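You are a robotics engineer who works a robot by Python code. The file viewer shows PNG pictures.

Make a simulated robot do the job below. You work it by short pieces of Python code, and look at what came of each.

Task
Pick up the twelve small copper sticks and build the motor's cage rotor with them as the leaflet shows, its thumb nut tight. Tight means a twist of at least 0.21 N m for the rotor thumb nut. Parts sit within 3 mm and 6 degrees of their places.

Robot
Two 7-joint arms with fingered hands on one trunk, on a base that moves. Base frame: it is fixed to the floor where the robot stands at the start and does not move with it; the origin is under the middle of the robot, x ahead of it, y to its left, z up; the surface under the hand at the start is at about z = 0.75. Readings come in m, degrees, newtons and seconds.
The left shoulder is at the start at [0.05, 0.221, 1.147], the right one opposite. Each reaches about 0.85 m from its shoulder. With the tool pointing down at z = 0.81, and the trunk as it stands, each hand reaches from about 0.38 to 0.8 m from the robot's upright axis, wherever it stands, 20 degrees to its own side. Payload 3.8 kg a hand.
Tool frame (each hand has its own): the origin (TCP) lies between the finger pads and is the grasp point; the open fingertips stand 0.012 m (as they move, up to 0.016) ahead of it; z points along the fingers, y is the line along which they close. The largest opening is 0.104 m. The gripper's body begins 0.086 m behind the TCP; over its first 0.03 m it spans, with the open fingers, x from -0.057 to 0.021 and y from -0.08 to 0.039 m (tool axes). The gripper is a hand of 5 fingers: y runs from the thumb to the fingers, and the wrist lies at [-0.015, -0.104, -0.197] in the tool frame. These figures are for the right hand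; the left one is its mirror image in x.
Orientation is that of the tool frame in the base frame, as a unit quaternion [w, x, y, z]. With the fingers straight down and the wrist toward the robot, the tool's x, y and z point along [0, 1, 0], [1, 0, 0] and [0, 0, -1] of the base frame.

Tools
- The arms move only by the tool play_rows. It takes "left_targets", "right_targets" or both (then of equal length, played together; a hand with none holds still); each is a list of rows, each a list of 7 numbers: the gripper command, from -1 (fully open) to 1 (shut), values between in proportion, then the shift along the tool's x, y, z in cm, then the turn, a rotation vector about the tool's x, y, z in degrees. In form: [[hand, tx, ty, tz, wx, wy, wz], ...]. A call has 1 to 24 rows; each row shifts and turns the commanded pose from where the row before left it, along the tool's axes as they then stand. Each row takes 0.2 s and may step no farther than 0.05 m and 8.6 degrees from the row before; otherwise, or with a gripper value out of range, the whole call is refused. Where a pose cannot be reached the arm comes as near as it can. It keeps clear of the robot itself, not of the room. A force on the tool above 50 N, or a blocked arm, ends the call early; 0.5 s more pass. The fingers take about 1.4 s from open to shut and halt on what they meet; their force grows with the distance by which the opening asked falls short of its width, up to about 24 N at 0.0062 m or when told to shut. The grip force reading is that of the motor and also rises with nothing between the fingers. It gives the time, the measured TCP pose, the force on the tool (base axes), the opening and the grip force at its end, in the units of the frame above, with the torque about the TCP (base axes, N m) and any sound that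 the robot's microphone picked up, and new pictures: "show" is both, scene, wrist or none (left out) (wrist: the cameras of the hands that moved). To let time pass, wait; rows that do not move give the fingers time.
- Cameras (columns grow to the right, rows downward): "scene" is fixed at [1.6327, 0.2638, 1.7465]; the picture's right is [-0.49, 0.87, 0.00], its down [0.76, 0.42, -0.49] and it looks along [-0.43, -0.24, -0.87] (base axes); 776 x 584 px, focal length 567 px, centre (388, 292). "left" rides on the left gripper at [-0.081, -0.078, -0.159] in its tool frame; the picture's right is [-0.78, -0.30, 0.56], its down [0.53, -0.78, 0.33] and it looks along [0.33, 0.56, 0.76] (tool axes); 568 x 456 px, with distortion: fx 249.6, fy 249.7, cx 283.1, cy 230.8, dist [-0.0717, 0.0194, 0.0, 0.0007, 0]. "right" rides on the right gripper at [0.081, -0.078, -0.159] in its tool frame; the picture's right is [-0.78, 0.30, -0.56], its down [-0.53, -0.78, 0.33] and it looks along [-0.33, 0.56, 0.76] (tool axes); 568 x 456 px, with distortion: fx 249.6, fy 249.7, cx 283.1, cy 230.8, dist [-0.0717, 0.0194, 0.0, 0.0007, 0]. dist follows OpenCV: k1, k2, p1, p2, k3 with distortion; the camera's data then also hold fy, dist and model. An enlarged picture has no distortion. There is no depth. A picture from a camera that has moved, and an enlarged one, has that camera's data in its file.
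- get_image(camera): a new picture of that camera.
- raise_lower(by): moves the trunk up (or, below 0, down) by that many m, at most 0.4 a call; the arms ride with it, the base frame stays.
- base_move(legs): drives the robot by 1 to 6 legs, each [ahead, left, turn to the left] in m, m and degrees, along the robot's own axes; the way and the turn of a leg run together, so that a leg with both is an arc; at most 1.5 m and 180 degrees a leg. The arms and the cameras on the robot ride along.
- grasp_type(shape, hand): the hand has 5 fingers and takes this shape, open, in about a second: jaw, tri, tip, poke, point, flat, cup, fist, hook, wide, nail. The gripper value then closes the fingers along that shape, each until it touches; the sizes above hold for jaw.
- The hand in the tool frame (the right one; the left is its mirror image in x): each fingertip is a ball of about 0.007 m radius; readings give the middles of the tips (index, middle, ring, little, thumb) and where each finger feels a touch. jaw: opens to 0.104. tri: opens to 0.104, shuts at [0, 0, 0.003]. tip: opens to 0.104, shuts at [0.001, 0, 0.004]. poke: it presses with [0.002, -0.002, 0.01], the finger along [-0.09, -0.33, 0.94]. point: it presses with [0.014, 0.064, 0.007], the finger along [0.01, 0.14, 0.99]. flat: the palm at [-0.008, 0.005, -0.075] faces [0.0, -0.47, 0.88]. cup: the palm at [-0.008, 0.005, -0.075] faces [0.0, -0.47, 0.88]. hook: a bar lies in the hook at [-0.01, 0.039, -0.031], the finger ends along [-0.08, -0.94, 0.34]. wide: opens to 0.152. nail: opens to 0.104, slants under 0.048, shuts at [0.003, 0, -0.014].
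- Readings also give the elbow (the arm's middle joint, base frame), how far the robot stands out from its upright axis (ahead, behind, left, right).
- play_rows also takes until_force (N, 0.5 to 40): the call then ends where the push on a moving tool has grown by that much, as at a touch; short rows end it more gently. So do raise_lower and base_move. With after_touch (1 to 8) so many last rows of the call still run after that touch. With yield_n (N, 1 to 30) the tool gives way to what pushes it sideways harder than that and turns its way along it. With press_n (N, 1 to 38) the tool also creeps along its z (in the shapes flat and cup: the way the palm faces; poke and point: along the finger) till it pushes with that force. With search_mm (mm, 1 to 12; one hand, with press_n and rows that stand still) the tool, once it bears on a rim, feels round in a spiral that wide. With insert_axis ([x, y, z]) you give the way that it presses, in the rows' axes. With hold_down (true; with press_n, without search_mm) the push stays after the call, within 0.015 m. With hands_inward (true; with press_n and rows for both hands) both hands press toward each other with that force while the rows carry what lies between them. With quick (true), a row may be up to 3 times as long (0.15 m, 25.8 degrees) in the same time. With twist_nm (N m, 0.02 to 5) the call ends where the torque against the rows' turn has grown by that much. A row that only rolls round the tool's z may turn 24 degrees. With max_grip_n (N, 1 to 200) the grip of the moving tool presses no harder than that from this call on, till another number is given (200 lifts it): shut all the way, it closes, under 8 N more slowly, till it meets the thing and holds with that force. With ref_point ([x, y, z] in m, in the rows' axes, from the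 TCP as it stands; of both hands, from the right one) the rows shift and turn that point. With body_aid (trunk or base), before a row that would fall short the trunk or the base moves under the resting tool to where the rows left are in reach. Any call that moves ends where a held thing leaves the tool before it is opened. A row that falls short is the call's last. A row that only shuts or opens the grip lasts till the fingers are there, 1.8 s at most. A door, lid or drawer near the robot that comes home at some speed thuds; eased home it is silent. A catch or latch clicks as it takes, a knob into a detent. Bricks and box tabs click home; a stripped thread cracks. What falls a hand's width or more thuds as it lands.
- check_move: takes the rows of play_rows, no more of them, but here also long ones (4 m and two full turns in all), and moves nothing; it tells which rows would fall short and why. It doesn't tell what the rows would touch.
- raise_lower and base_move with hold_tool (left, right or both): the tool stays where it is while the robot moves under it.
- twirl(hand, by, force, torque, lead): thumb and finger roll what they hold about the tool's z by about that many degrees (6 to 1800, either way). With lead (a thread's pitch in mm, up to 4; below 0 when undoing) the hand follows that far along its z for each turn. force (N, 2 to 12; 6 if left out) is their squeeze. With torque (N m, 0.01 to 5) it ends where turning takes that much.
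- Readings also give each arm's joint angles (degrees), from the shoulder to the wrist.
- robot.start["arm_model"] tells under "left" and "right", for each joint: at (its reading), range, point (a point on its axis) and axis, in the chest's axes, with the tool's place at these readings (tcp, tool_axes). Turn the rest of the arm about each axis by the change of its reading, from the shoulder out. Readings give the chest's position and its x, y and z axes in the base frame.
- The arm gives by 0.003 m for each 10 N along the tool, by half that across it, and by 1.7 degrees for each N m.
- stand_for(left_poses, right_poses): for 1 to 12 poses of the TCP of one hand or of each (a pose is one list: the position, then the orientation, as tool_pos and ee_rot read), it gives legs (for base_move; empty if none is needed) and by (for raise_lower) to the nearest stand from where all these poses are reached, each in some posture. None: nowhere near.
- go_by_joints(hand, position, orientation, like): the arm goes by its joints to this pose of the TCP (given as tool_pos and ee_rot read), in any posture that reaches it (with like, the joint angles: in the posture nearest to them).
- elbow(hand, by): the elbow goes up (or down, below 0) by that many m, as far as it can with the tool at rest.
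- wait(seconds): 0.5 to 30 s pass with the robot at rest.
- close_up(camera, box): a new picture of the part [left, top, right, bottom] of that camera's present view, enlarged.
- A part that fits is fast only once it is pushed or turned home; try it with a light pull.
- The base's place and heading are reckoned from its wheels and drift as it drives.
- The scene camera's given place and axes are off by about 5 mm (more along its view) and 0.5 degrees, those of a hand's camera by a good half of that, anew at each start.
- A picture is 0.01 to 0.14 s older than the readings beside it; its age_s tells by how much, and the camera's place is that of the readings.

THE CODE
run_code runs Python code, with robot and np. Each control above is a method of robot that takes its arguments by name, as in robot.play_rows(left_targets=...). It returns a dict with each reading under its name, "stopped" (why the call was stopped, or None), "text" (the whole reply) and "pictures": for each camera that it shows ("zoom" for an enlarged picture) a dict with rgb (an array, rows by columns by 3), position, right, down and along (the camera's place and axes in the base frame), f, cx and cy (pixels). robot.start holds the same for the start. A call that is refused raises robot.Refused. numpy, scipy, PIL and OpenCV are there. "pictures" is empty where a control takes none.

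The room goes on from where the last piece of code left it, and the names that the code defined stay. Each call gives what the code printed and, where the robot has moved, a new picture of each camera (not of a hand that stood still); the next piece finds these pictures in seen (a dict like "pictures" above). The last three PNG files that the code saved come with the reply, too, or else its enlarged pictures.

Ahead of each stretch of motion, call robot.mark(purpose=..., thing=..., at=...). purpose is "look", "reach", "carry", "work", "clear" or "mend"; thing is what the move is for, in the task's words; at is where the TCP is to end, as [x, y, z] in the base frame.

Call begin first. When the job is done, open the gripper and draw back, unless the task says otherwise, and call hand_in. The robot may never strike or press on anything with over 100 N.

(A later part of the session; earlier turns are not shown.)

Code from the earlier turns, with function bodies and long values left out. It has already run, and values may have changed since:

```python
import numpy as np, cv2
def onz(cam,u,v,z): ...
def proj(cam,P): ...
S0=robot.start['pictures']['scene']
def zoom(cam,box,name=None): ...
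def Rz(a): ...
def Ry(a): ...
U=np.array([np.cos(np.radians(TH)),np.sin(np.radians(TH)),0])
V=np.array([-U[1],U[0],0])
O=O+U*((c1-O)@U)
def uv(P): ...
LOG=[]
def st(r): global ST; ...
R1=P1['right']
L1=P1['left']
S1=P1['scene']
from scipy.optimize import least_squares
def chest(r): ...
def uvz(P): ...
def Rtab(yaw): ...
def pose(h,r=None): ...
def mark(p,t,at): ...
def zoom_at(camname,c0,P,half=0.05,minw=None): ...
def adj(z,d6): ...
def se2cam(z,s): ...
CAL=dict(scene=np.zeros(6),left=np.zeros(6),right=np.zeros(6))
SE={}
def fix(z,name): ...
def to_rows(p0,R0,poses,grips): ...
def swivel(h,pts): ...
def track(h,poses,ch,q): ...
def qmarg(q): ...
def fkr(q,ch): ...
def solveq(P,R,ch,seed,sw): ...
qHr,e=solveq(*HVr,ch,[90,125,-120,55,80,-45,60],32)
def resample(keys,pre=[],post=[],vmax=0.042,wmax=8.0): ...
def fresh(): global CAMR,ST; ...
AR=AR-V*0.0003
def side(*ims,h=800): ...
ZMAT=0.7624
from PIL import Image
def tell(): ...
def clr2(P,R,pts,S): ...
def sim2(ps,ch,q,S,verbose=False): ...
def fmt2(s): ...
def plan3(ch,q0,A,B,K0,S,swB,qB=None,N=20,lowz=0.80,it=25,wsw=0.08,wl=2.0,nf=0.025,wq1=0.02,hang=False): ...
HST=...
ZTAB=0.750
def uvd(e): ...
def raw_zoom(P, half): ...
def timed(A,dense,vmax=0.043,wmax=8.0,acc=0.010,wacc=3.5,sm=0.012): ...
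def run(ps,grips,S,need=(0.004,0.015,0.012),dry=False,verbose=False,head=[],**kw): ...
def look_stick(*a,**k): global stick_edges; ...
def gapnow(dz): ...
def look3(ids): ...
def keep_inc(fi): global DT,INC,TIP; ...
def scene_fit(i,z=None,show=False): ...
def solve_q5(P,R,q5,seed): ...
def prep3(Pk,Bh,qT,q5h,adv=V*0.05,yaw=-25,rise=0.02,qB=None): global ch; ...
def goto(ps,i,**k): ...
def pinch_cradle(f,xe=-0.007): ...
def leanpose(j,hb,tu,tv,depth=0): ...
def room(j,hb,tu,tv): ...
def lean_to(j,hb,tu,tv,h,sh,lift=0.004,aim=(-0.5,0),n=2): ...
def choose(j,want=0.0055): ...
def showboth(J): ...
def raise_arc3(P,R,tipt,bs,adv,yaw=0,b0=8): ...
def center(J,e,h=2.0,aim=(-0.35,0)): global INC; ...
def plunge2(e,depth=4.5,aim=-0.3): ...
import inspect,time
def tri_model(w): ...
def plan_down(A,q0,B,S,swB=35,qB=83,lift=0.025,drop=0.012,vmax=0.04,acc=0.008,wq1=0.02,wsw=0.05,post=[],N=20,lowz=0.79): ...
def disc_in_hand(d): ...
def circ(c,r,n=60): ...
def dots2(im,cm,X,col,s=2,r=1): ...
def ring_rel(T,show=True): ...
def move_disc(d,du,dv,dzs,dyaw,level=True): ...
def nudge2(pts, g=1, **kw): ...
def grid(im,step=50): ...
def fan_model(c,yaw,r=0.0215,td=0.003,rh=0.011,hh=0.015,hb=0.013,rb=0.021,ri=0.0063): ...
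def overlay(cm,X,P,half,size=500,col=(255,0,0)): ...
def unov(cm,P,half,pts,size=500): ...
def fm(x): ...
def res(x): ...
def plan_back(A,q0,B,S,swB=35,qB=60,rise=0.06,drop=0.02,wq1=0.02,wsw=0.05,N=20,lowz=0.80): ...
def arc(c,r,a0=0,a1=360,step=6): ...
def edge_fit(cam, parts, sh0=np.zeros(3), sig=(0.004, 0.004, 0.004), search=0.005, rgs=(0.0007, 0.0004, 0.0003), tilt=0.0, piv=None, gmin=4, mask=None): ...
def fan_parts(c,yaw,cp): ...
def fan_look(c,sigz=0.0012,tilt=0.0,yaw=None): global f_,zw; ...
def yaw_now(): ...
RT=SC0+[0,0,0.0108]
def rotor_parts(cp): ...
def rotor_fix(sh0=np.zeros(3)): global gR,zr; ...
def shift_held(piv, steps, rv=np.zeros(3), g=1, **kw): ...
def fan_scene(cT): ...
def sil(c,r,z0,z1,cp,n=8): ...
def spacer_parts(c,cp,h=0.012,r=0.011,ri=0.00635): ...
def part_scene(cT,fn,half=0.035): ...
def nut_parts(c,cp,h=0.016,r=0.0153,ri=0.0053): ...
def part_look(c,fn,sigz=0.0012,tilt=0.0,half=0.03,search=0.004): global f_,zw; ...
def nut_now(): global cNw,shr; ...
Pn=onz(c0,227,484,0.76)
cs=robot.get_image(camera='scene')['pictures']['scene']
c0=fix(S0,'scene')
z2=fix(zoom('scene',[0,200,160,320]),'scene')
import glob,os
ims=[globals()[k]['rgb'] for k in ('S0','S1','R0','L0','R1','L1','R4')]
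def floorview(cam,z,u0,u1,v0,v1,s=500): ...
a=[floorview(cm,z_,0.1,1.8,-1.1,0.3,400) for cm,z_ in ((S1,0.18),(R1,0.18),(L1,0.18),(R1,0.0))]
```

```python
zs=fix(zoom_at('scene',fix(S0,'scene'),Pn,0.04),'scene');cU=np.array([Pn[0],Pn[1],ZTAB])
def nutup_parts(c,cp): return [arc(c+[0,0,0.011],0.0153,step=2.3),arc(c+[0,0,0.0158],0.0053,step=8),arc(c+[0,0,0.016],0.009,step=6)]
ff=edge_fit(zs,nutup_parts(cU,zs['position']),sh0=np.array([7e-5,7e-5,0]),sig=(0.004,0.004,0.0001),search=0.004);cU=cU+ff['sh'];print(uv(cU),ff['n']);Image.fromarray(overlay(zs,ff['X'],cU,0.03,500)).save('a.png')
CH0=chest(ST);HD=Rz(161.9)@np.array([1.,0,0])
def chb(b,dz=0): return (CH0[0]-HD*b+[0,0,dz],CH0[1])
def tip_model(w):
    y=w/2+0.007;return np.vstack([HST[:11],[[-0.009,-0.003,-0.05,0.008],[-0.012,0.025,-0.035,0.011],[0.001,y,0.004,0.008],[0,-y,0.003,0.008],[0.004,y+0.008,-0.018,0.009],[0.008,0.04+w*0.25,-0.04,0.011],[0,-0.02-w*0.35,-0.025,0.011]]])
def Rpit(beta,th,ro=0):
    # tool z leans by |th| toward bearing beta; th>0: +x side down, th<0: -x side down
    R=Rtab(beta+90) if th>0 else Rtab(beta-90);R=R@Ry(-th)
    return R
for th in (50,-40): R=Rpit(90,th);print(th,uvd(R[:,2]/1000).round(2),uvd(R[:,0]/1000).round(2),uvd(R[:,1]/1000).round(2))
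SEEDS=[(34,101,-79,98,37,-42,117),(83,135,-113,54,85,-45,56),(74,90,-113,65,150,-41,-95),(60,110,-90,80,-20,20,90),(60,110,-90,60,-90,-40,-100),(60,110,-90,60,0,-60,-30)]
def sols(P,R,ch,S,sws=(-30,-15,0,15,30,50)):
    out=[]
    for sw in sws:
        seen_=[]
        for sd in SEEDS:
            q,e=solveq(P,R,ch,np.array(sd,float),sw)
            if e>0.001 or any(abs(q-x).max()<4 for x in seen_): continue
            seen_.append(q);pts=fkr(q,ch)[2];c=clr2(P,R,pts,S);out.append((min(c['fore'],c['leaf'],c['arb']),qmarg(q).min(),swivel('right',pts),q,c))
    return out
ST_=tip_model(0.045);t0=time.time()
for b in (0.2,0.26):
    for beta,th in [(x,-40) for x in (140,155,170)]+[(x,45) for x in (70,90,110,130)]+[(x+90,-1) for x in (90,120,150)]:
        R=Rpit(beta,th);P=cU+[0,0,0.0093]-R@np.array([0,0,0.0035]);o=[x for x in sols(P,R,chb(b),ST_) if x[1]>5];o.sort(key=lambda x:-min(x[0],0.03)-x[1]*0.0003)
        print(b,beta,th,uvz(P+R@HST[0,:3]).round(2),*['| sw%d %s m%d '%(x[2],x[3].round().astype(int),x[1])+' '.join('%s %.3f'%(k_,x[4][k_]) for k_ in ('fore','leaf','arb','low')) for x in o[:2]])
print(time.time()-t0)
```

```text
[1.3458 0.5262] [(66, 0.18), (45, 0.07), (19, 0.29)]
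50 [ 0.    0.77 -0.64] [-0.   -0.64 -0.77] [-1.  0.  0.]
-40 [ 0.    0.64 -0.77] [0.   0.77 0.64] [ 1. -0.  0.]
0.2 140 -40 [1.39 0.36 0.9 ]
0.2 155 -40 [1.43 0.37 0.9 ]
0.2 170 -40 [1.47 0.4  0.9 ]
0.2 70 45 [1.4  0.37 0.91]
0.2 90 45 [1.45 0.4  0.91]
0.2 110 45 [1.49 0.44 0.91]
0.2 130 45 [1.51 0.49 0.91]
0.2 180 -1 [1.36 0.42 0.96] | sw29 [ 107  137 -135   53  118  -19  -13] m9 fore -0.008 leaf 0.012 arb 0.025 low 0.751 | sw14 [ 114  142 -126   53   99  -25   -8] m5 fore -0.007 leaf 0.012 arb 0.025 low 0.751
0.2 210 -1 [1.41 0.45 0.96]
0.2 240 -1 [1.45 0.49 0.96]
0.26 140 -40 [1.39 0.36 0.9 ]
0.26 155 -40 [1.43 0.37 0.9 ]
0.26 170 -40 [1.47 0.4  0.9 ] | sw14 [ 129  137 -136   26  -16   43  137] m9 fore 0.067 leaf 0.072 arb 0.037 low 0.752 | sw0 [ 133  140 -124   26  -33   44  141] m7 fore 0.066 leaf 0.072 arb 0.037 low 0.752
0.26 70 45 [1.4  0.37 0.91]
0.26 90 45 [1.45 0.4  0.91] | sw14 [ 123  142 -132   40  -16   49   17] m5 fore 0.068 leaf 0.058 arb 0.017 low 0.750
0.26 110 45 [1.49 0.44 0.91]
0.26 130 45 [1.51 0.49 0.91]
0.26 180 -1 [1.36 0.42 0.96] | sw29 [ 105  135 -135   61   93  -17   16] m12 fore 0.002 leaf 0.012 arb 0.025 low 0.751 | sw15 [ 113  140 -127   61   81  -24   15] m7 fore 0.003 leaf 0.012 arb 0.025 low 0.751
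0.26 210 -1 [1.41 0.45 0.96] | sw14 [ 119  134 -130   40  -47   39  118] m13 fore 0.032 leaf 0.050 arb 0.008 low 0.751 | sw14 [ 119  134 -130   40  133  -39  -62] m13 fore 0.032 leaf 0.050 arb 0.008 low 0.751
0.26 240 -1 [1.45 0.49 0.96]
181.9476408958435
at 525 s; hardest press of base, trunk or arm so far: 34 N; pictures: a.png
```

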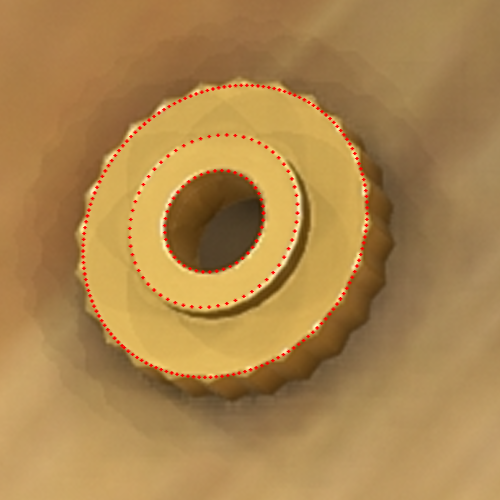

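```python
zk=fix(zoom('scene',[0,0,310,233]),'scene');Image.fromarray(grid(cv2.resize(zk['rgb'],None,fx=2,fy=2,interpolation=cv2.INTER_CUBIC),100)).save('a.png')
Image.fromarray(grid(cv2.resize(S1['rgb'][:260,:330],None,fx=4,fy=4,interpolation=cv2.INTER_CUBIC),100)).save('b.png')
```

```text
at 525 s; hardest press of base, trunk or arm so far: 34 N; pictures: a.png, b.png
```

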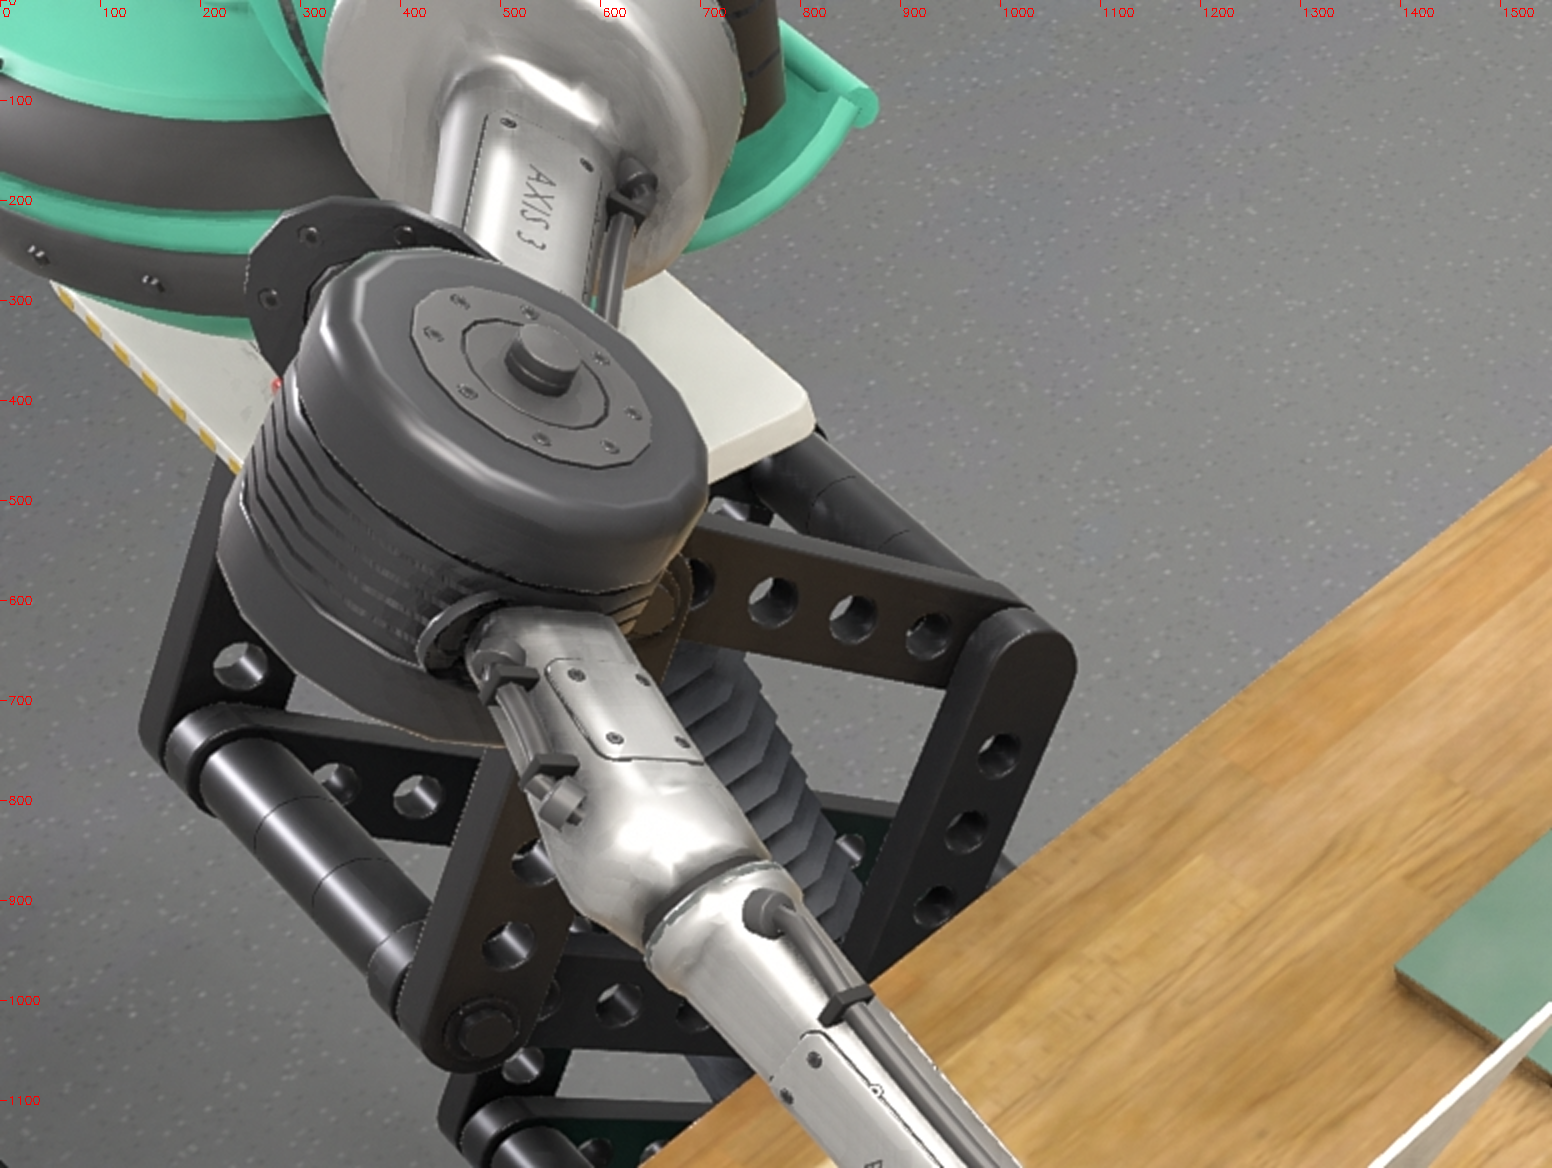

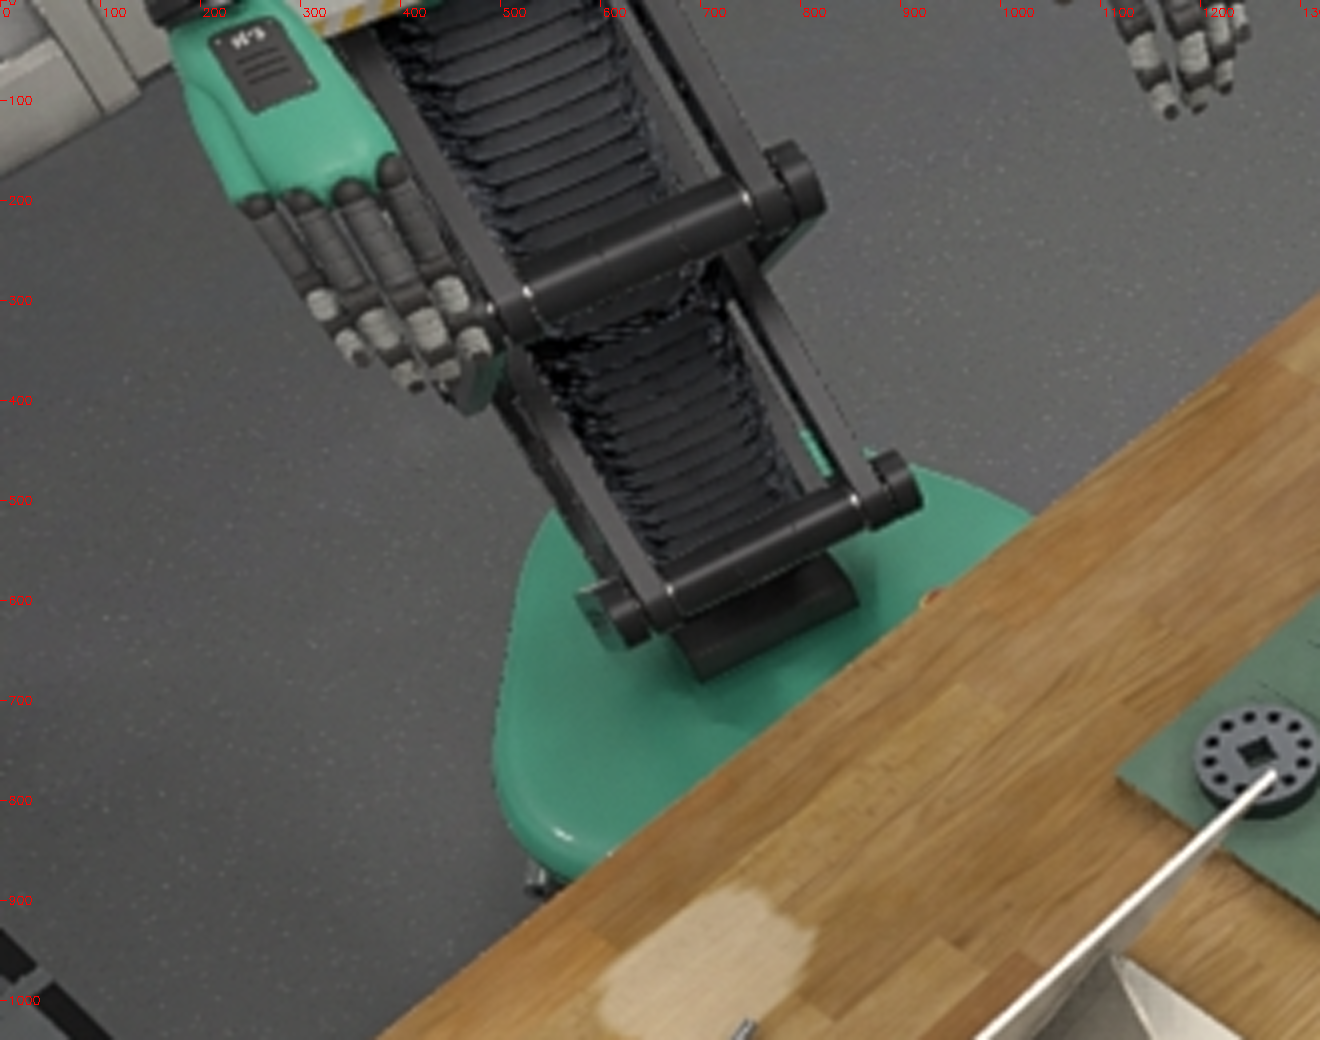

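```python
def rayd(cam,x,y): d=np.array(cam['along'])+np.array(cam['right'])*(x-cam['cx'])/cam['f']+np.array(cam['down'])*(y-cam['cy'])/cam['f'];return d
S1f=se2cam(adj(S1,CAL['scene']),SE[2]);Rb=Rz(65.0);cb=np.array([0.7566,-1.0454,0])
for nm,pr_,pl_ in (('upper front',(450,370),(812,178)),('lower front',(597,615),(910,482))):
    s=least_squares(lambda x:np.concatenate([(proj(S1f,np.array([cb+Rb@[x[0],x[3]-x[2],x[1]],cb+Rb@[x[0],x[3]+x[2],x[1]]]))-np.array([pr_,pl_])/4).ravel(),[x[3]/0.002]]),[0.1,0.7,0.15,0]);print(nm,'ahead,z,half,y0',s.x.round(3),s.fun.round(1))
Rb=Rz(161.9);cb=np.array([1.0662,-0.7726,0])
for nm,(x,y) in dict(front_knee=(1025,660),front_tip=(1076,670),rear_knee=(485,1030),plate=(812,420)).items():
    d=Rb.T@rayd(zk,x/2,y/2);o=Rb.T@(np.array(zk['position'])-cb)
    print(nm,[(h,(o+d*(-h-o[1])/d[1]).round(3)[[0,2]].tolist()) for h in (0.12,0.14,0.16,0.18)])
s=least_squares(lambda x:(proj(zk,np.array([cb+Rb@[x[0],-x[2],x[1]],cb+Rb@[x[0],x[2],x[1]]]))-np.array([(485,1030),(172,722)])/2).ravel(),[-0.3,0.8,0.15]);print('rear',s.x.round(3),s.fun.round(1))
```

```text
upper front ahead,z,half,y0 [0.198 0.762 0.132 0.   ] [-1.5 -3.4  1.6  3.6  0. ]
lower front ahead,z,half,y0 [0.214 0.532 0.124 0.   ] [ 0.9  1.9 -0.9 -1.9  0. ]
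front_knee [(0.12, [0.119, 0.769]), (0.14, [0.111, 0.788]), (0.16, [0.104, 0.807]), (0.18, [0.096, 0.827])]
front_tip [(0.12, [0.142, 0.747]), (0.14, [0.133, 0.767]), (0.16, [0.125, 0.786]), (0.18, [0.117, 0.806])]
rear_knee [(0.12, [-0.178, 0.753]), (0.14, [-0.18, 0.773]), (0.16, [-0.182, 0.792]), (0.18, [-0.184, 0.812])]
plate [(0.12, [0.07, 0.939]), (0.14, [0.063, 0.955]), (0.16, [0.056, 0.97]), (0.18, [0.05, 0.986])]
rear [-0.184  0.767  0.136] [-3.6  3.4  3.9 -3.6]
at 525 s; hardest press of base, trunk or arm so far: 34 N; pictures: none, as the robot has not moved
```

```python
CB=np.array([1.0662,-0.7726,0])
def chb(b,turn=0,side=0):
    c=CB-HD*b+Rz(90)@HD*side;return (c+Rz(turn)@(CH0[0]-CB),Rz(turn)@CH0[1])
def sols(P,R,ch,S,seeds,sws=(0,15,30)):
    out=[]
    for sw in sws:
        for sd in seeds:
            q,e=solveq(P,R,ch,np.array(sd,float),sw)
            if e>0.001: continue
            pts=fkr(q,ch)[2];c=clr2(P,R,pts,S);out.append((min(c['fore'],c['leaf'],c['arb']),qmarg(q).min(),swivel('right',pts),q,c));break
    return out
def showsols(tag,o):
    o=sorted(o,key=lambda x:-min(x[0],0.03)-min(x[1],20)*0.001);print(tag,*['| sw%d %s m%d '%(x[2],x[3].round().astype(int),x[1])+' '.join('%s %.3f'%(k_,x[4][k_]) for k_ in ('fore','leaf','arb','low')) for x in o[:2]])
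t0=time.time()
for b,turn in ((0.22,-10),(0.27,-10)):
    ch=chb(b,turn);print('stand',b,turn,'shoulder',uvz(fkr(qHr,ch)[2][1]).round(3))
    for beta,th,q7 in [(x,-42,137) for x in (160,170,180)]+[(x,50,17) for x in (80,90,100)]+[(x+90,-1,100) for x in (110,120)]:
        R=Rpit(beta,th);P=cU+[0,0,0.0093]-R@np.array([0,0,0.0035]);showsols('  %d %d'%(beta,th),sols(P,R,ch,ST_,[(120,130,-132,40,-16,45,q7)]))
    for yaw in (0,30,60,90,120,150):
        showsols('  arbor yaw %d'%yaw,sols(np.array([*AR[:2],0.90]),Rtab(yaw),ch,ST_[:12],[(83,135,-113,54,85,-45,100-yaw),(100,130,-130,60,-60,30,200-yaw)],sws=(30,55)))
print(time.time()-t0)
```

```text
stand 0.22 -10 shoulder [ 1.152 -0.04   1.199]
  160 -42 | sw14 [ 126  137 -138   46  -14   26  143] m8 fore 0.071 leaf 0.065 arb 0.042 low 0.752 | sw0 [ 132  141 -129   46  -38   28  154] m6 fore 0.070 leaf 0.065 arb 0.042 low 0.752
  170 -42 | sw0 [ 141  131 -134   23  -31   47  139] m12 fore 0.065 leaf 0.073 arb 0.037 low 0.752 | sw14 [ 138  129 -146   23  -14   46  136] m1 fore 0.066 leaf 0.073 arb 0.037 low 0.752
  180 -42
  80 50 | sw14 [ 122  140 -136   57   -7   31   11] m7 fore 0.057 leaf 0.045 arb 0.015 low 0.750 | sw0 [ 129  145 -128   57  -30   33   23] m2 fore 0.056 leaf 0.045 arb 0.015 low 0.750
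  90 50 | sw14 [ 126  136 -139   44  -11   47    9] m8 fore 0.071 leaf 0.052 arb 0.017 low 0.750 | sw0 [ 132  140 -129   44  -29   49   15] m7 fore 0.070 leaf 0.052 arb 0.017 low 0.750
  100 50 | sw0 [ 148  127 -141   11  -27   71    4] m5 fore 0.054 leaf 0.051 arb 0.021 low 0.750
  200 -1 | sw0 [ 127  133 -126   51  -76   36  143] m14 fore 0.027 leaf 0.041 arb 0.012 low 0.751 | sw15 [ 120  129 -134   51  -59   30  139] m13 fore 0.028 leaf 0.041 arb 0.012 low 0.751
  210 -1 | sw0 [ 131  129 -128   41  -64   43  123] m17 fore 0.033 leaf 0.050 arb 0.008 low 0.751 | sw15 [ 124  126 -137   41  -47   39  119] m10 fore 0.033 leaf 0.050 arb 0.008 low 0.751
  arbor yaw 0 | sw29 [  84   84 -110   31   81  -86  112] m28 fore 0.091 leaf 0.131 arb 0.028 low 0.924 | sw55 [-65 101  15  31 106 -79 111] m1 fore 0.099 leaf 0.131 arb 0.028 low 0.924
  arbor yaw 30 | sw29 [ 62 102 -88  61  72 -70 102] m45 fore 0.094 leaf 0.094 arb 0.028 low 0.924 | sw54 [  8 106 -57  61  93 -58 104] m40 fore 0.103 leaf 0.094 arb 0.028 low 0.924
  arbor yaw 60 | sw29 [ 70 112 -97  73  68 -51  81] m34 fore 0.085 leaf 0.069 arb 0.028 low 0.924 | sw54 [ 29 113 -78  73  85 -37  85] m34 fore 0.091 leaf 0.069 arb 0.028 low 0.924
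  arbor yaw 90 | sw30 [  75  117 -103   73   85  -32   39] m29 fore 0.082 leaf 0.066 arb 0.029 low 0.924 | sw54 [ 40 116 -91  73 109 -18  35] m31 fore 0.088 leaf 0.066 arb 0.029 low 0.924
  arbor yaw 120 | sw29 [  81  115 -108   60  133  -33  -33] m30 fore 0.087 leaf 0.067 arb 0.030 low 0.924 | sw54 [  49  112 -100   60   -7   28  126] m34 fore 0.096 leaf 0.067 arb 0.030 low 0.924
  arbor yaw 150 | sw55 [  80   97 -130   26    3   63   94] m16 fore 0.090 leaf 0.068 arb 0.031 low 0.924 | sw30 [ 107  102 -133   26  156  -64  -80] m8 fore 0.085 leaf 0.068 arb 0.031 low 0.924
stand 0.27 -10 shoulder [ 1.201 -0.048  1.199]
  160 -42 | sw14 [ 124  136 -139   56  -15   17  147] m7 fore 0.081 leaf 0.065 arb 0.042 low 0.752 | sw0 [ 131  141 -131   56  -45   20  165] m5 fore 0.080 leaf 0.065 arb 0.042 low 0.752
  170 -42 | sw0 [ 136  136 -133   41  -35   35  148] m11 fore 0.090 leaf 0.073 arb 0.037 low 0.752 | sw14 [ 130  131 -143   41  -14   33  140] m4 fore 0.091 leaf 0.073 arb 0.037 low 0.752
  180 -42
  80 50 | sw14 [ 121  138 -138   64   -3   22    9] m8 fore 0.063 leaf 0.045 arb 0.015 low 0.750 | sw0 [ 129  144 -131   64  -32   25   27] m3 fore 0.063 leaf 0.045 arb 0.015 low 0.750
  90 50 | sw14 [ 124  135 -140   54   -9   37   10] m7 fore 0.083 leaf 0.052 arb 0.017 low 0.750 | sw0 [ 131  140 -131   54  -30   40   19] m6 fore 0.082 leaf 0.052 arb 0.017 low 0.750
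  100 50 | sw0 [ 137  134 -134   38  -30   56   12] m12 fore 0.089 leaf 0.051 arb 0.021 low 0.750 | sw14 [ 132  130 -144   39  -13   54    7] m3 fore 0.090 leaf 0.051 arb 0.021 low 0.750
  200 -1 | sw0 [ 128  132 -129   57  -86   33  156] m15 fore 0.037 leaf 0.041 arb 0.012 low 0.751 | sw15 [ 119  127 -135   57  -70   26  154] m12 fore 0.037 leaf 0.041 arb 0.012 low 0.751
  210 -1 | sw0 [ 130  129 -130   50  -72   38  135] m17 fore 0.046 leaf 0.050 arb 0.008 low 0.751 | sw15 [ 122  125 -137   50  -54   33  130] m10 fore 0.046 leaf 0.050 arb 0.008 low 0.751
  arbor yaw 0
  arbor yaw 30 | sw29 [ 34  96 -60  57  74 -72 104] m42 fore 0.093 leaf 0.094 arb 0.028 low 0.924 | sw54 [-15 106 -33  57  95 -61 105] m41 fore 0.102 leaf 0.094 arb 0.028 low 0.924
  arbor yaw 60 | sw29 [ 63 106 -89  71  68 -54  84] m40 fore 0.085 leaf 0.069 arb 0.028 low 0.924 | sw54 [ 15 110 -63  71  86 -40  88] m36 fore 0.091 leaf 0.069 arb 0.028 low 0.924
  arbor yaw 90 | sw29 [ 71 112 -98  73  80 -34  47] m34 fore 0.083 leaf 0.066 arb 0.029 low 0.924 | sw54 [ 30 113 -79  73 101 -20  47] m34 fore 0.088 leaf 0.066 arb 0.029 low 0.924
  arbor yaw 120 | sw29 [  77  111 -104   62  127  -31  -24] m35 fore 0.088 leaf 0.067 arb 0.030 low 0.924 | sw52 [ 42 110 -90  62 163 -25 -42] m1 fore 0.096 leaf 0.067 arb 0.030 low 0.924
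  arbor yaw 150 | sw54 [ 49  97 -99  33   2  57  97] m30 fore 0.096 leaf 0.068 arb 0.031 low 0.924 | sw30 [  99  100 -125   33  154  -58  -75] m9 fore 0.088 leaf 0.068 arb 0.031 low 0.924
9.589996576309204
at 525 s; hardest press of base, trunk or arm so far: 34 N; pictures: none, as the robot has not moved
```

```python
p,R=pose('right');mark('mend','fallen rotor thumb nut',p+[0,0,0.045])
ps=timed((p,R),[(p+[0,0,0.02],R),(p+[0,0,0.045],Rtab(55))],vmax=0.02,wmax=5,acc=0.007);r=run(ps,np.linspace(0.8,0.0,len(ps)),ST_);tell()
if r and not r['stopped']:
    r=st(robot.base_move(legs=[[-0.25,0,0],[0,0,-10]],hold_tool='right',until_force=15));fresh();tell()
    print(ST['robot x, y, heading'],ST['right_joint angles'],uvz(pose('right')[0]),ST['stands out'],[l for l in r['text'].split('\n') if 'hardest' in l or 'stop' in l])
```

```text
q[  79  139 -111   56   94  -41   41] sw  33 err0.000 marg  8(j2) dq  7 fore0.104 leaf0.095 cup0.316 arb0.016 low0.906 6
  track [ 0.0534 -0.0862 -0.27  ] [ 0.0704  0.122  -0.0872]
 t 526.3 None F [0.3, 0.8, 0.7] None op 0.0465 gf 0.0 tips [[-0.0004, 0.0321, 0.0041], [0.0, -0.0329, 0.0037]] [array([1.2577, 0.6057, 0.9541]), array([1.22  , 0.5527, 0.9546])] touch None
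 t 533.5 None F [0.6, 0.2, 0.0] None op 0.0495 gf 0.1 tips [[0.0003, 0.0325, 0.0042], [0.0001, -0.0334, 0.0027]] [array([1.2569, 0.6084, 0.9541]), array([1.2196, 0.5541, 0.9555])] touch None
[1.3071, -0.8456, 151.8] [56.1, 112.3, -78.3, 74.1, 71.9, -60.0, 83.3] [1.2387 0.5815 0.9582] [0.577, 0.374, 0.49, 0.886] ['hardest press of base, trunk or arm so far: 34 N', 'stops so far: 2']
at 534 s; hardest press of base, trunk or arm so far: 34 N; pictures: scene, right, left
```

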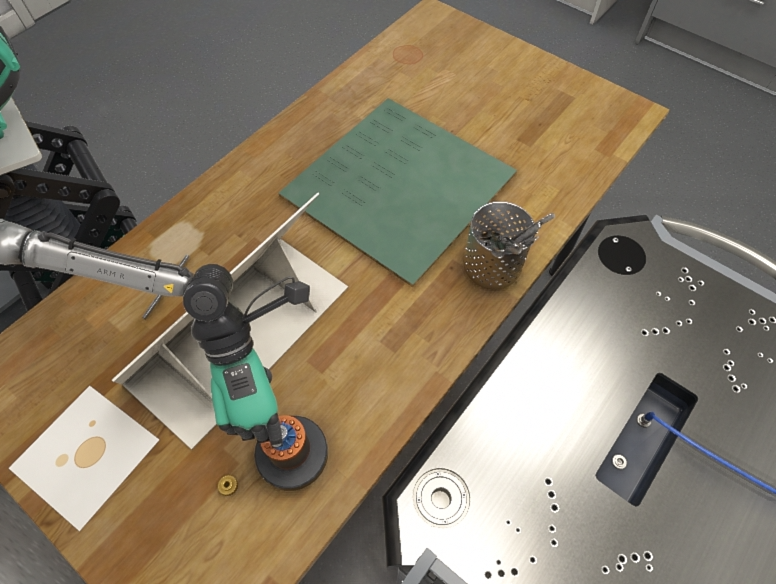

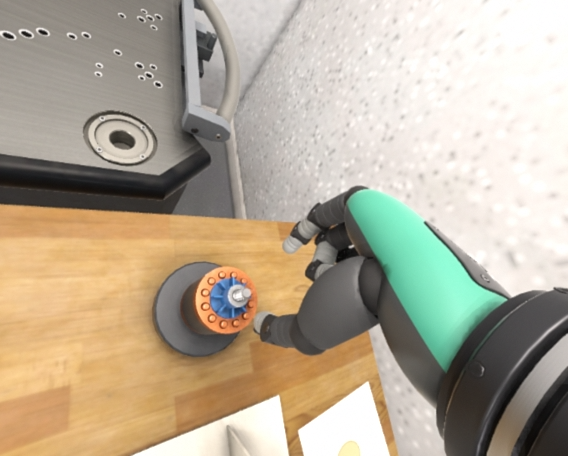

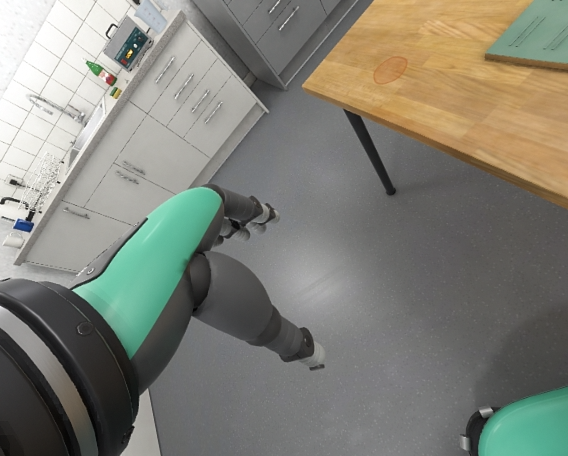

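```python
zr=raw_zoom(RT,0.06);gR=edge_fit(zr,rotor_parts(np.array(zr['position'])),sh0=np.array([1e-4,1e-4,-0.002]),sig=(0.02,0.02,0.003),search=0.015,rgs=(0.0015,0.0006,0.0003));print(uvd(gR['sh']),gR['n'],gR['med'])
ims=[overlay(zr,gR['X'],RT,0.06,500)];c0=fix(S0,'scene');cL=fix(robot.get_image(camera='left')['pictures']['left'],'left');cR=fix(CAMR,'right')
PT={'matcorner':onz(c0,387,99,ZMAT),'paper':onz(c0,79,529,0.7505),'paper2':onz(c0,159,440,0.7505)};ZZ={}
for k_,cn,cc in (('matcorner','left',cL),('paper','right',cR),('paper2','right',cR)):
    zs=fix(zoom_at('scene',c0,PT[k_],0.03),'scene');zh=fix(zoom_at(cn,cc,PT[k_],0.04),cn);ZZ[k_]=(zs,zh)
row1=[overlay(ZZ[k_][0],PT[k_][None],PT[k_],0.03,500) for k_ in PT];row2=[overlay(ZZ[k_][1],PT[k_][None],PT[k_],0.03,500) for k_ in PT]
Image.fromarray(np.vstack([np.hstack(row1),np.hstack(row2)])).save('a.png');Image.fromarray(ims[0]).save('b.png')
```

```text
[-3.7379  1.7822 -2.9538] [(65, 0.01), (12, -0.2), (15, -0.01)] 0.04480302768997325
at 534 s; hardest press of base, trunk or arm so far: 34 N; pictures: a.png, b.png
```

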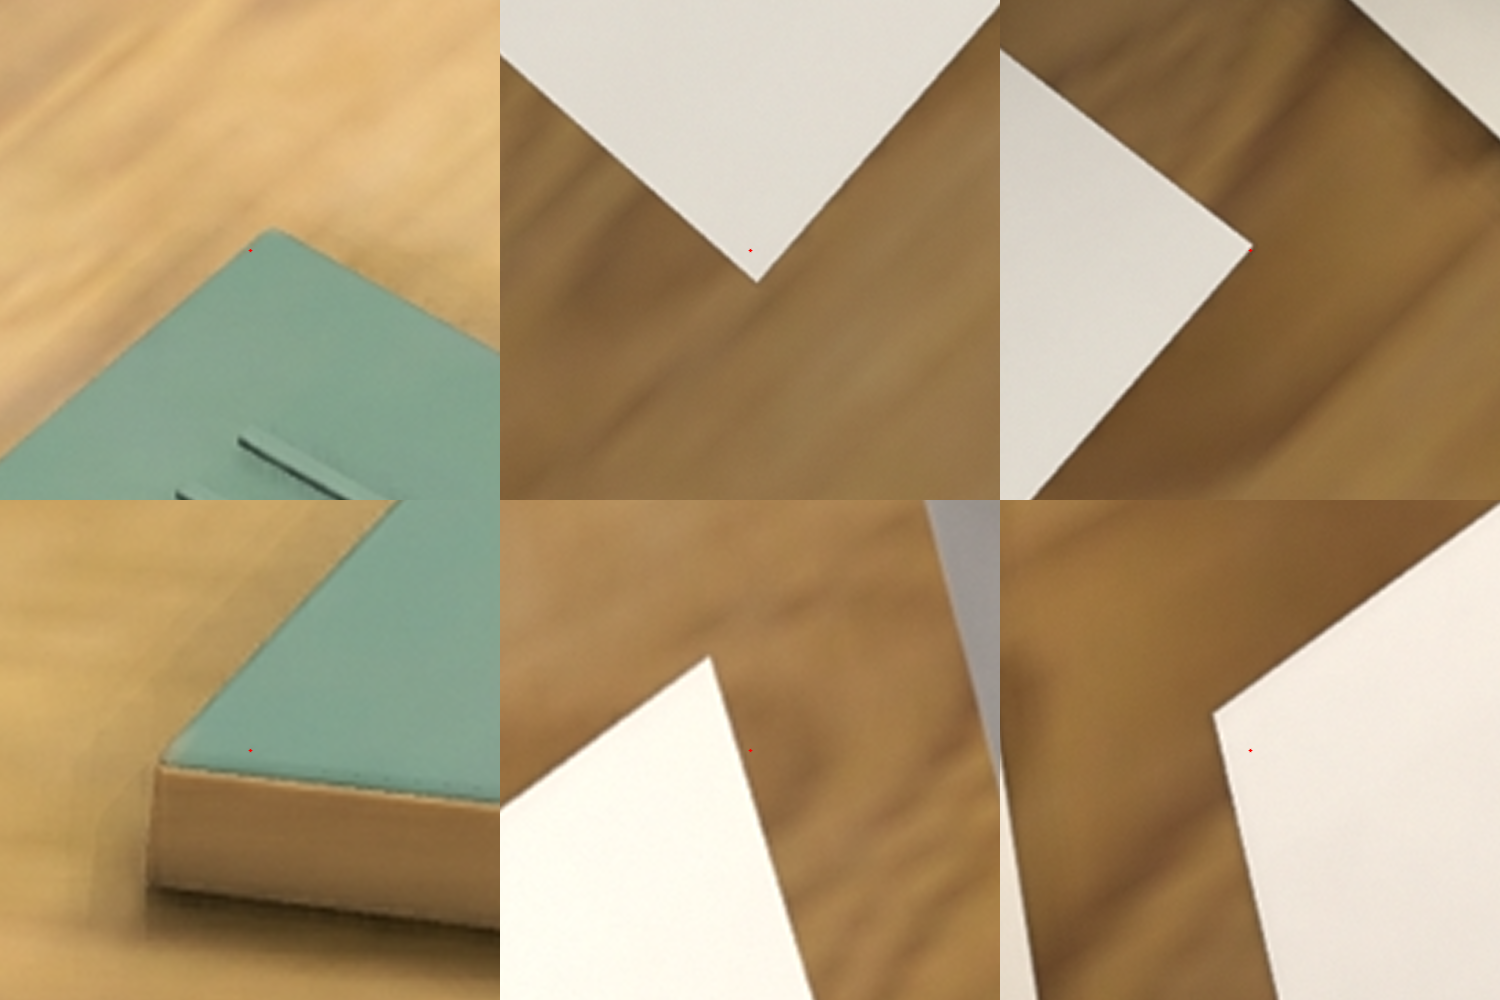

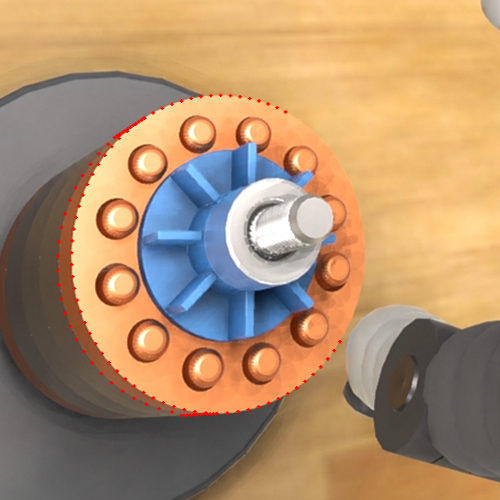

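```python
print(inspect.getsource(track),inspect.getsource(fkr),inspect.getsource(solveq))
ch=chest(ST);q0=np.array(ST['right_joint angles']);A=pose('right');DRIFT=U*-0.003+V*0.003+np.array([0,0,-0.002]);cUr=cU+DRIFT
BALL=np.array([0.0007,0,0.0036])
def pinchpose(c,beta,th,h=0.0094): R=Rpit(beta,th);return c+[0,0,h]-R@BALL,R
for beta in (155,160,165,170):
    showsols('pick %d'%beta,sols(*pinchpose(cUr,beta,-42),ch,ST_,[(120,130,-132,40,-16,45,140)],sws=(-10,0,10,20)))
for du,dv in ((0.015,0),(0.03,-0.02),(0.03,-0.04)):
  for beta in (85,95,105):
    showsols('put %s %d'%((du,dv),beta),sols(*pinchpose(cUr+U*du+V*dv,beta,54,0.016),ch,ST_,[(120,130,-132,40,-16,45,10)],sws=(0,10)))
```

```text
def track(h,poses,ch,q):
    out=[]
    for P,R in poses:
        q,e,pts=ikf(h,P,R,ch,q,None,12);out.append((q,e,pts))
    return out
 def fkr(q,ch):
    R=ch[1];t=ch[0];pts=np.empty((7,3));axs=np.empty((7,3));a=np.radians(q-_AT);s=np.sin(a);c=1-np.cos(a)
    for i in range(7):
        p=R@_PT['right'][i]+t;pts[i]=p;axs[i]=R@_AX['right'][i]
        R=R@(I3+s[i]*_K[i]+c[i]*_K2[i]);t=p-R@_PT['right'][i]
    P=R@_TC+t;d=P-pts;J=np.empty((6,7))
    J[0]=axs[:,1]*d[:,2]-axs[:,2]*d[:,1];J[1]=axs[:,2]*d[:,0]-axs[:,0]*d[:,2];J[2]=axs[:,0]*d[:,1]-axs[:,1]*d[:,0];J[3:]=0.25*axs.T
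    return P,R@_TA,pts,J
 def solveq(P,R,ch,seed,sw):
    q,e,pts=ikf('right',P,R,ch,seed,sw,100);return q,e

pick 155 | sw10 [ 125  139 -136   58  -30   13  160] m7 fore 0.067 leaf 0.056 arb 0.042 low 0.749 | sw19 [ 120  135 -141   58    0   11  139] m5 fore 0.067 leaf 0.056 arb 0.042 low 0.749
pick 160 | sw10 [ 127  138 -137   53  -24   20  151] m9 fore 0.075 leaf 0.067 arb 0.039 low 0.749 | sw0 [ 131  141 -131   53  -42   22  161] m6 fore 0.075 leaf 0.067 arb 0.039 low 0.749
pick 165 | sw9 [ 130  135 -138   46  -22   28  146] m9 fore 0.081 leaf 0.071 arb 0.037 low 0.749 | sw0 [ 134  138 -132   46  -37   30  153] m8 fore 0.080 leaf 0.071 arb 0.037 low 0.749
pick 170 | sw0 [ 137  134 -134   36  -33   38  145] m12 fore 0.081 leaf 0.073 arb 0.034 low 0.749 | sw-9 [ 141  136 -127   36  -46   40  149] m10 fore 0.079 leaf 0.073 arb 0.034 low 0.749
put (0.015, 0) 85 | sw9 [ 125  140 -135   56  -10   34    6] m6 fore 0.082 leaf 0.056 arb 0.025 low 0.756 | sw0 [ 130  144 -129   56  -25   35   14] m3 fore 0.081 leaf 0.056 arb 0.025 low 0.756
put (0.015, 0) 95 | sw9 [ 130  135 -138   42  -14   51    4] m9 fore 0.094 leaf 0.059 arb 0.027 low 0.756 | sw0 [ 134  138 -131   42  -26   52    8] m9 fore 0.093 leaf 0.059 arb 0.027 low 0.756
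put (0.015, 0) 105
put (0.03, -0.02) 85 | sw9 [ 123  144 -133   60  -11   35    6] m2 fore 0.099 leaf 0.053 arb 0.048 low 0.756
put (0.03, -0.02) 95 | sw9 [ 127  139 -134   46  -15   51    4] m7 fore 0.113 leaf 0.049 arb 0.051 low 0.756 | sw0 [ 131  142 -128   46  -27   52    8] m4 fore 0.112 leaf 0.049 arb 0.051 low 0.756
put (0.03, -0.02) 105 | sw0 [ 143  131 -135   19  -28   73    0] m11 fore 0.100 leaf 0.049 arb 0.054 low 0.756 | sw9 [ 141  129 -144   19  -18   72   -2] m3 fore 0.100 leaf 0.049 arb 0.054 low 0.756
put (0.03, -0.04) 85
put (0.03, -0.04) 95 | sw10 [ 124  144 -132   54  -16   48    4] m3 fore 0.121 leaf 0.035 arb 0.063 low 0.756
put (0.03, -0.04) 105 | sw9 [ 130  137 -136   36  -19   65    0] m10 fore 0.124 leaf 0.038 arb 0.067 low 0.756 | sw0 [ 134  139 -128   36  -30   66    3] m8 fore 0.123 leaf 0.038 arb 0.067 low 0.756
at 534 s; hardest press of base, trunk or arm so far: 34 N; pictures: none, as the robot has not moved
```

```python
from scipy.interpolate import CubicSpline
Pk=pinchpose(cUr,167,-42);Hv=(Pk[0]+[0,0,0.028]+U*0.003,Pk[1]);qH,_=solveq(*Hv,ch,np.array([130,135,-138,46,-22,28,146.]),8)
Hi=(Pk[0]+[0,0,0.15]+U*0.03+V*0.03,Rpit(170,-25));qI,e=solveq(*Hi,ch,qH,25);print(qH.round(),qI.round(),e)
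def jpath(qs,ts,n=40): cs_=CubicSpline(ts,np.array(qs),bc_type='natural');return [cs_(t) for t in np.linspace(0,1,n+1)[1:]]
Q=jpath([q0,qI,qH],[0,0.68,1]);dense=[fkr(q,ch)[:2] for q in Q]
for q,(P,R) in list(zip(Q,dense))[3::4]: print(uvz(P).round(3),q.round().astype(int),' '.join('%s %.3f'%kv for kv in clr2(P,R,fkr(q,ch)[2],ST_).items()))
ps=timed(A,dense,vmax=0.04,wmax=7.5,acc=0.009,wacc=2.5,sm=0.015);s=sim2(ps,ch,q0,ST_,True);print(fmt2(s),len(ps))
print(robot.check_move(right_targets=to_rows(*A,ps,[0]*len(ps))[:24])['text'][:400])
```

```text
[ 125.  136. -132.   50.  -29.   30.  152.] [  88.  129. -116.   60.  -35.   28.  171.] 0.0031583176626373793
[1.271 0.653 1.005] [ 58 115 -84  72  50 -43 103] fore 0.132 leaf 0.114 cup 0.387 arb 0.091 low 0.985
[1.275 0.683 1.039] [ 61 117 -90  71  29 -26 121] fore 0.127 leaf 0.110 cup 0.422 arb 0.134 low 1.015
[1.274 0.678 1.041] [ 64 119 -95  69  10 -11 138] fore 0.121 leaf 0.103 cup 0.452 arb 0.131 low 1.016
[1.288 0.652 1.014] [  69  122 -101   67   -7    3  152] fore 0.114 leaf 0.094 cup 0.469 arb 0.102 low 0.993
[1.318 0.617 0.977] [  74  124 -106   65  -21   15  163] fore 0.111 leaf 0.091 cup 0.506 arb 0.083 low 0.959
[1.354 0.582 0.938] [  81  127 -111   62  -31   24  169] fore 0.112 leaf 0.092 cup 0.545 arb 0.093 low 0.925
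[1.381 0.554 0.902] [  90  129 -117   60  -36   29  171] fore 0.114 leaf 0.094 cup 0.576 arb 0.104 low 0.891
[1.389 0.538 0.866] [ 101  131 -122   57  -36   31  167] fore 0.113 leaf 0.075 cup 0.587 arb 0.106 low 0.854
[1.378 0.531 0.828] [ 113  134 -127   53  -33   31  160] fore 0.110 leaf 0.062 cup 0.580 arb 0.076 low 0.816
[1.349 0.529 0.788] [ 125  136 -132   50  -29   30  152] fore 0.091 leaf 0.062 cup 0.558 arb 0.039 low 0.777
   [1.242 0.587 0.961] [ 56 112 -78  74  71 -59  84] sw  28 fore 0.136 leaf 0.113 cup 0.347 arb 0.046 low 0.949
   [1.249 0.598 0.968] [ 56 113 -79  74  68 -56  87] sw  29 fore 0.136 leaf 0.116 cup 0.354 arb 0.049 low 0.955
   [1.258 0.617 0.979] [ 56 114 -80  73  63 -52  92] sw  30 fore 0.135 leaf 0.116 cup 0.365 arb 0.058 low 0.963
   [1.266 0.639 0.994] [ 56 114 -82  73  56 -46  99] sw  32 fore 0.134 leaf 0.115 cup 0.378 arb 0.077 low 0.976
   [1.272 0.659 1.011] [ 56 115 -84  72  48 -40 106] sw  33 fore 0.132 leaf 0.114 cup 0.392 arb 0.099 low 0.990
   [1.275 0.674 1.027] [ 58 116 -86  72  39 -33 114] sw  33 fore 0.130 leaf 0.112 cup 0.407 arb 0.120 low 1.005
   [1.275 0.683 1.039] [ 62 117 -90  71  30 -26 120] sw  33 fore 0.127 leaf 0.109 cup 0.422 arb 0.133 low 1.015
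   [1.273 0.683 1.043] [ 67 119 -94  70  22 -18 124] sw  31 fore 0.123 leaf 0.106 cup 0.440 arb 0.137 low 1.019
   [1.275 0.676 1.039] [ 70 120 -97  69  19 -10 125] sw  31 fore 0.119 leaf 0.102 cup 0.453 arb 0.129 low 1.015
   [1.28  0.664 1.027] [ 69 121 -99  68  20  -3 125] sw  34 fore 0.116 leaf 0.098 cup 0.460 arb 0.115 low 1.004
   [1.291 0.648 1.01 ] [  64  122 -101   67   22    5  126] sw  40 fore 0.114 leaf 0.093 cup 0.473 arb 0.098 low 0.989
   [1.309 0.627 0.987] [  60  122 -104   66   24   12  129] sw  48 fore 0.113 leaf 0.091 cup 0.495 arb 0.085 low 0.969
   [1.331 0.605 0.964] [  56  121 -108   64   25   18  132] sw  55 fore 0.113 leaf 0.090 cup 0.519 arb 0.085 low 0.948
   [1.353 0.583 0.94 ] [  56  121 -113   63   26   23  134] sw  60 fore 0.113 leaf 0.091 cup 0.544 arb 0.092 low 0.926
   [1.373 0.563 0.914] [  58  120 -120   61   27   26  135] sw  64 fore 0.113 leaf 0.093 cup 0.567 arb 0.100 low 0.902
   [1.386 0.545 0.884] [  66  119 -129   58   30   29  134] sw  65 fore 0.111 leaf 0.083 cup 0.583 arb 0.106 low 0.872
   [1.387 0.535 0.854] [  78  119 -138   56   33   31  130] sw  63 fore 0.107 leaf 0.070 cup 0.586 arb 0.097 low 0.842
   [1.375 0.531 0.825] [  92  120 -146   53   33   31  127] sw  56 fore 0.103 leaf 0.061 cup 0.578 arb 0.073 low 0.814
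   [1.363 0.529 0.805] [ 105  125 -146   51   19   29  130] sw  42 fore 0.098 leaf 0.061 cup 0.569 arb 0.054 low 0.794
   [1.353 0.529 0.793] [ 112  127 -146   50   13   29  131] sw  36 fore 0.093 leaf 0.062 cup 0.561 arb 0.043 low 0.782
   [1.349 0.529 0.788] [ 114  128 -146   50   11   28  132] sw  33 fore 0.090 leaf 0.062 cup 0.558 arb 0.039 low 0.777
q[ 114  128 -146   50   11   28  132] sw  33 err0.000 marg  1(j3) dq 14 fore0.090 leaf0.061 cup0.347 arb0.039 low0.777 21
every row is in reach
right fingertips at the last pose, as now bent (base frame): [[1.65, -0.07, 0.786], [1.673, -0.12, 0.817], [1.688, -0.13, 0.813], [1.7, -0.136, 0.811], [1.625, -0.132, 0.786]]
at 534 s; hardest press of base, trunk or arm so far: 34 N; pictures: scene
```

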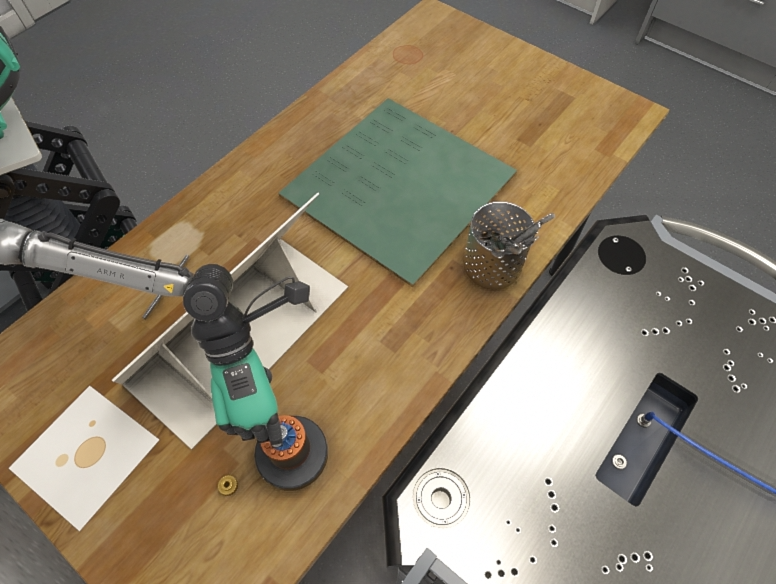

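```python
H1=(Hv[0]+[0,0,0.02]+U*0.006,Hv[1]);BEST=[]
for wq1,wsw in ((0.1,0.1),(0.03,0.03)):
    k,cost=plan3(ch,q0,A,H1,[dense[i] for i in (9,19,29)],ST_,12,lowz=0.785,qB=124,wsw=wsw,wq1=wq1,N=22)
    ps=timed(A,resample(k,post=[Hv]),vmax=0.04,wmax=7.5,acc=0.009,wacc=2.5,sm=0.015);s=sim2(ps,ch,q0,ST_);print(fmt2(s),len(ps),cost);print([uvz(P).round(2).tolist() for P,R in ps[1::2]]);print(s['Q'][1::2].round().astype(int).tolist());BEST.append((ps,s))
```

```text
q[ 125  136 -132   50  -28   30  151] sw   9 err0.000 marg 11(j2) dq 20 fore0.024 leaf0.030 cup0.345 arb0.018 low0.777 15 4.436781766379738
[[1.24, 0.59, 0.95], [1.26, 0.62, 0.94], [1.28, 0.65, 0.93], [1.31, 0.65, 0.91], [1.33, 0.6, 0.87], [1.35, 0.55, 0.82], [1.35, 0.53, 0.79]]
[[56, 113, -81, 76, 67, -53, 89], [55, 113, -90, 78, 47, -40, 111], [64, 112, -106, 71, 13, -25, 143], [96, 118, -125, 61, -22, -5, 161], [113, 129, -126, 57, -29, 14, 156], [118, 135, -128, 55, -28, 25, 154], [123, 136, -131, 51, -27, 30, 152]]
q[ 119  132 -140   50   -6   28  141] sw  22 err0.000 marg  7(j3) dq 15 fore0.040 leaf0.029 cup0.346 arb0.019 low0.777 15 3.643949022648765
[[1.25, 0.59, 0.95], [1.26, 0.62, 0.94], [1.3, 0.64, 0.93], [1.33, 0.63, 0.91], [1.34, 0.59, 0.87], [1.35, 0.54, 0.82], [1.35, 0.53, 0.79]]
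[[56, 113, -81, 76, 67, -54, 90], [55, 115, -90, 79, 48, -40, 111], [66, 116, -106, 74, 18, -23, 136], [91, 121, -121, 64, -4, -2, 144], [106, 129, -127, 60, -7, 13, 141], [111, 132, -134, 56, -6, 24, 142], [117, 132, -139, 51, -6, 28, 141]]
at 534 s; hardest press of base, trunk or arm so far: 34 N; pictures: none, as the robot has not moved
```

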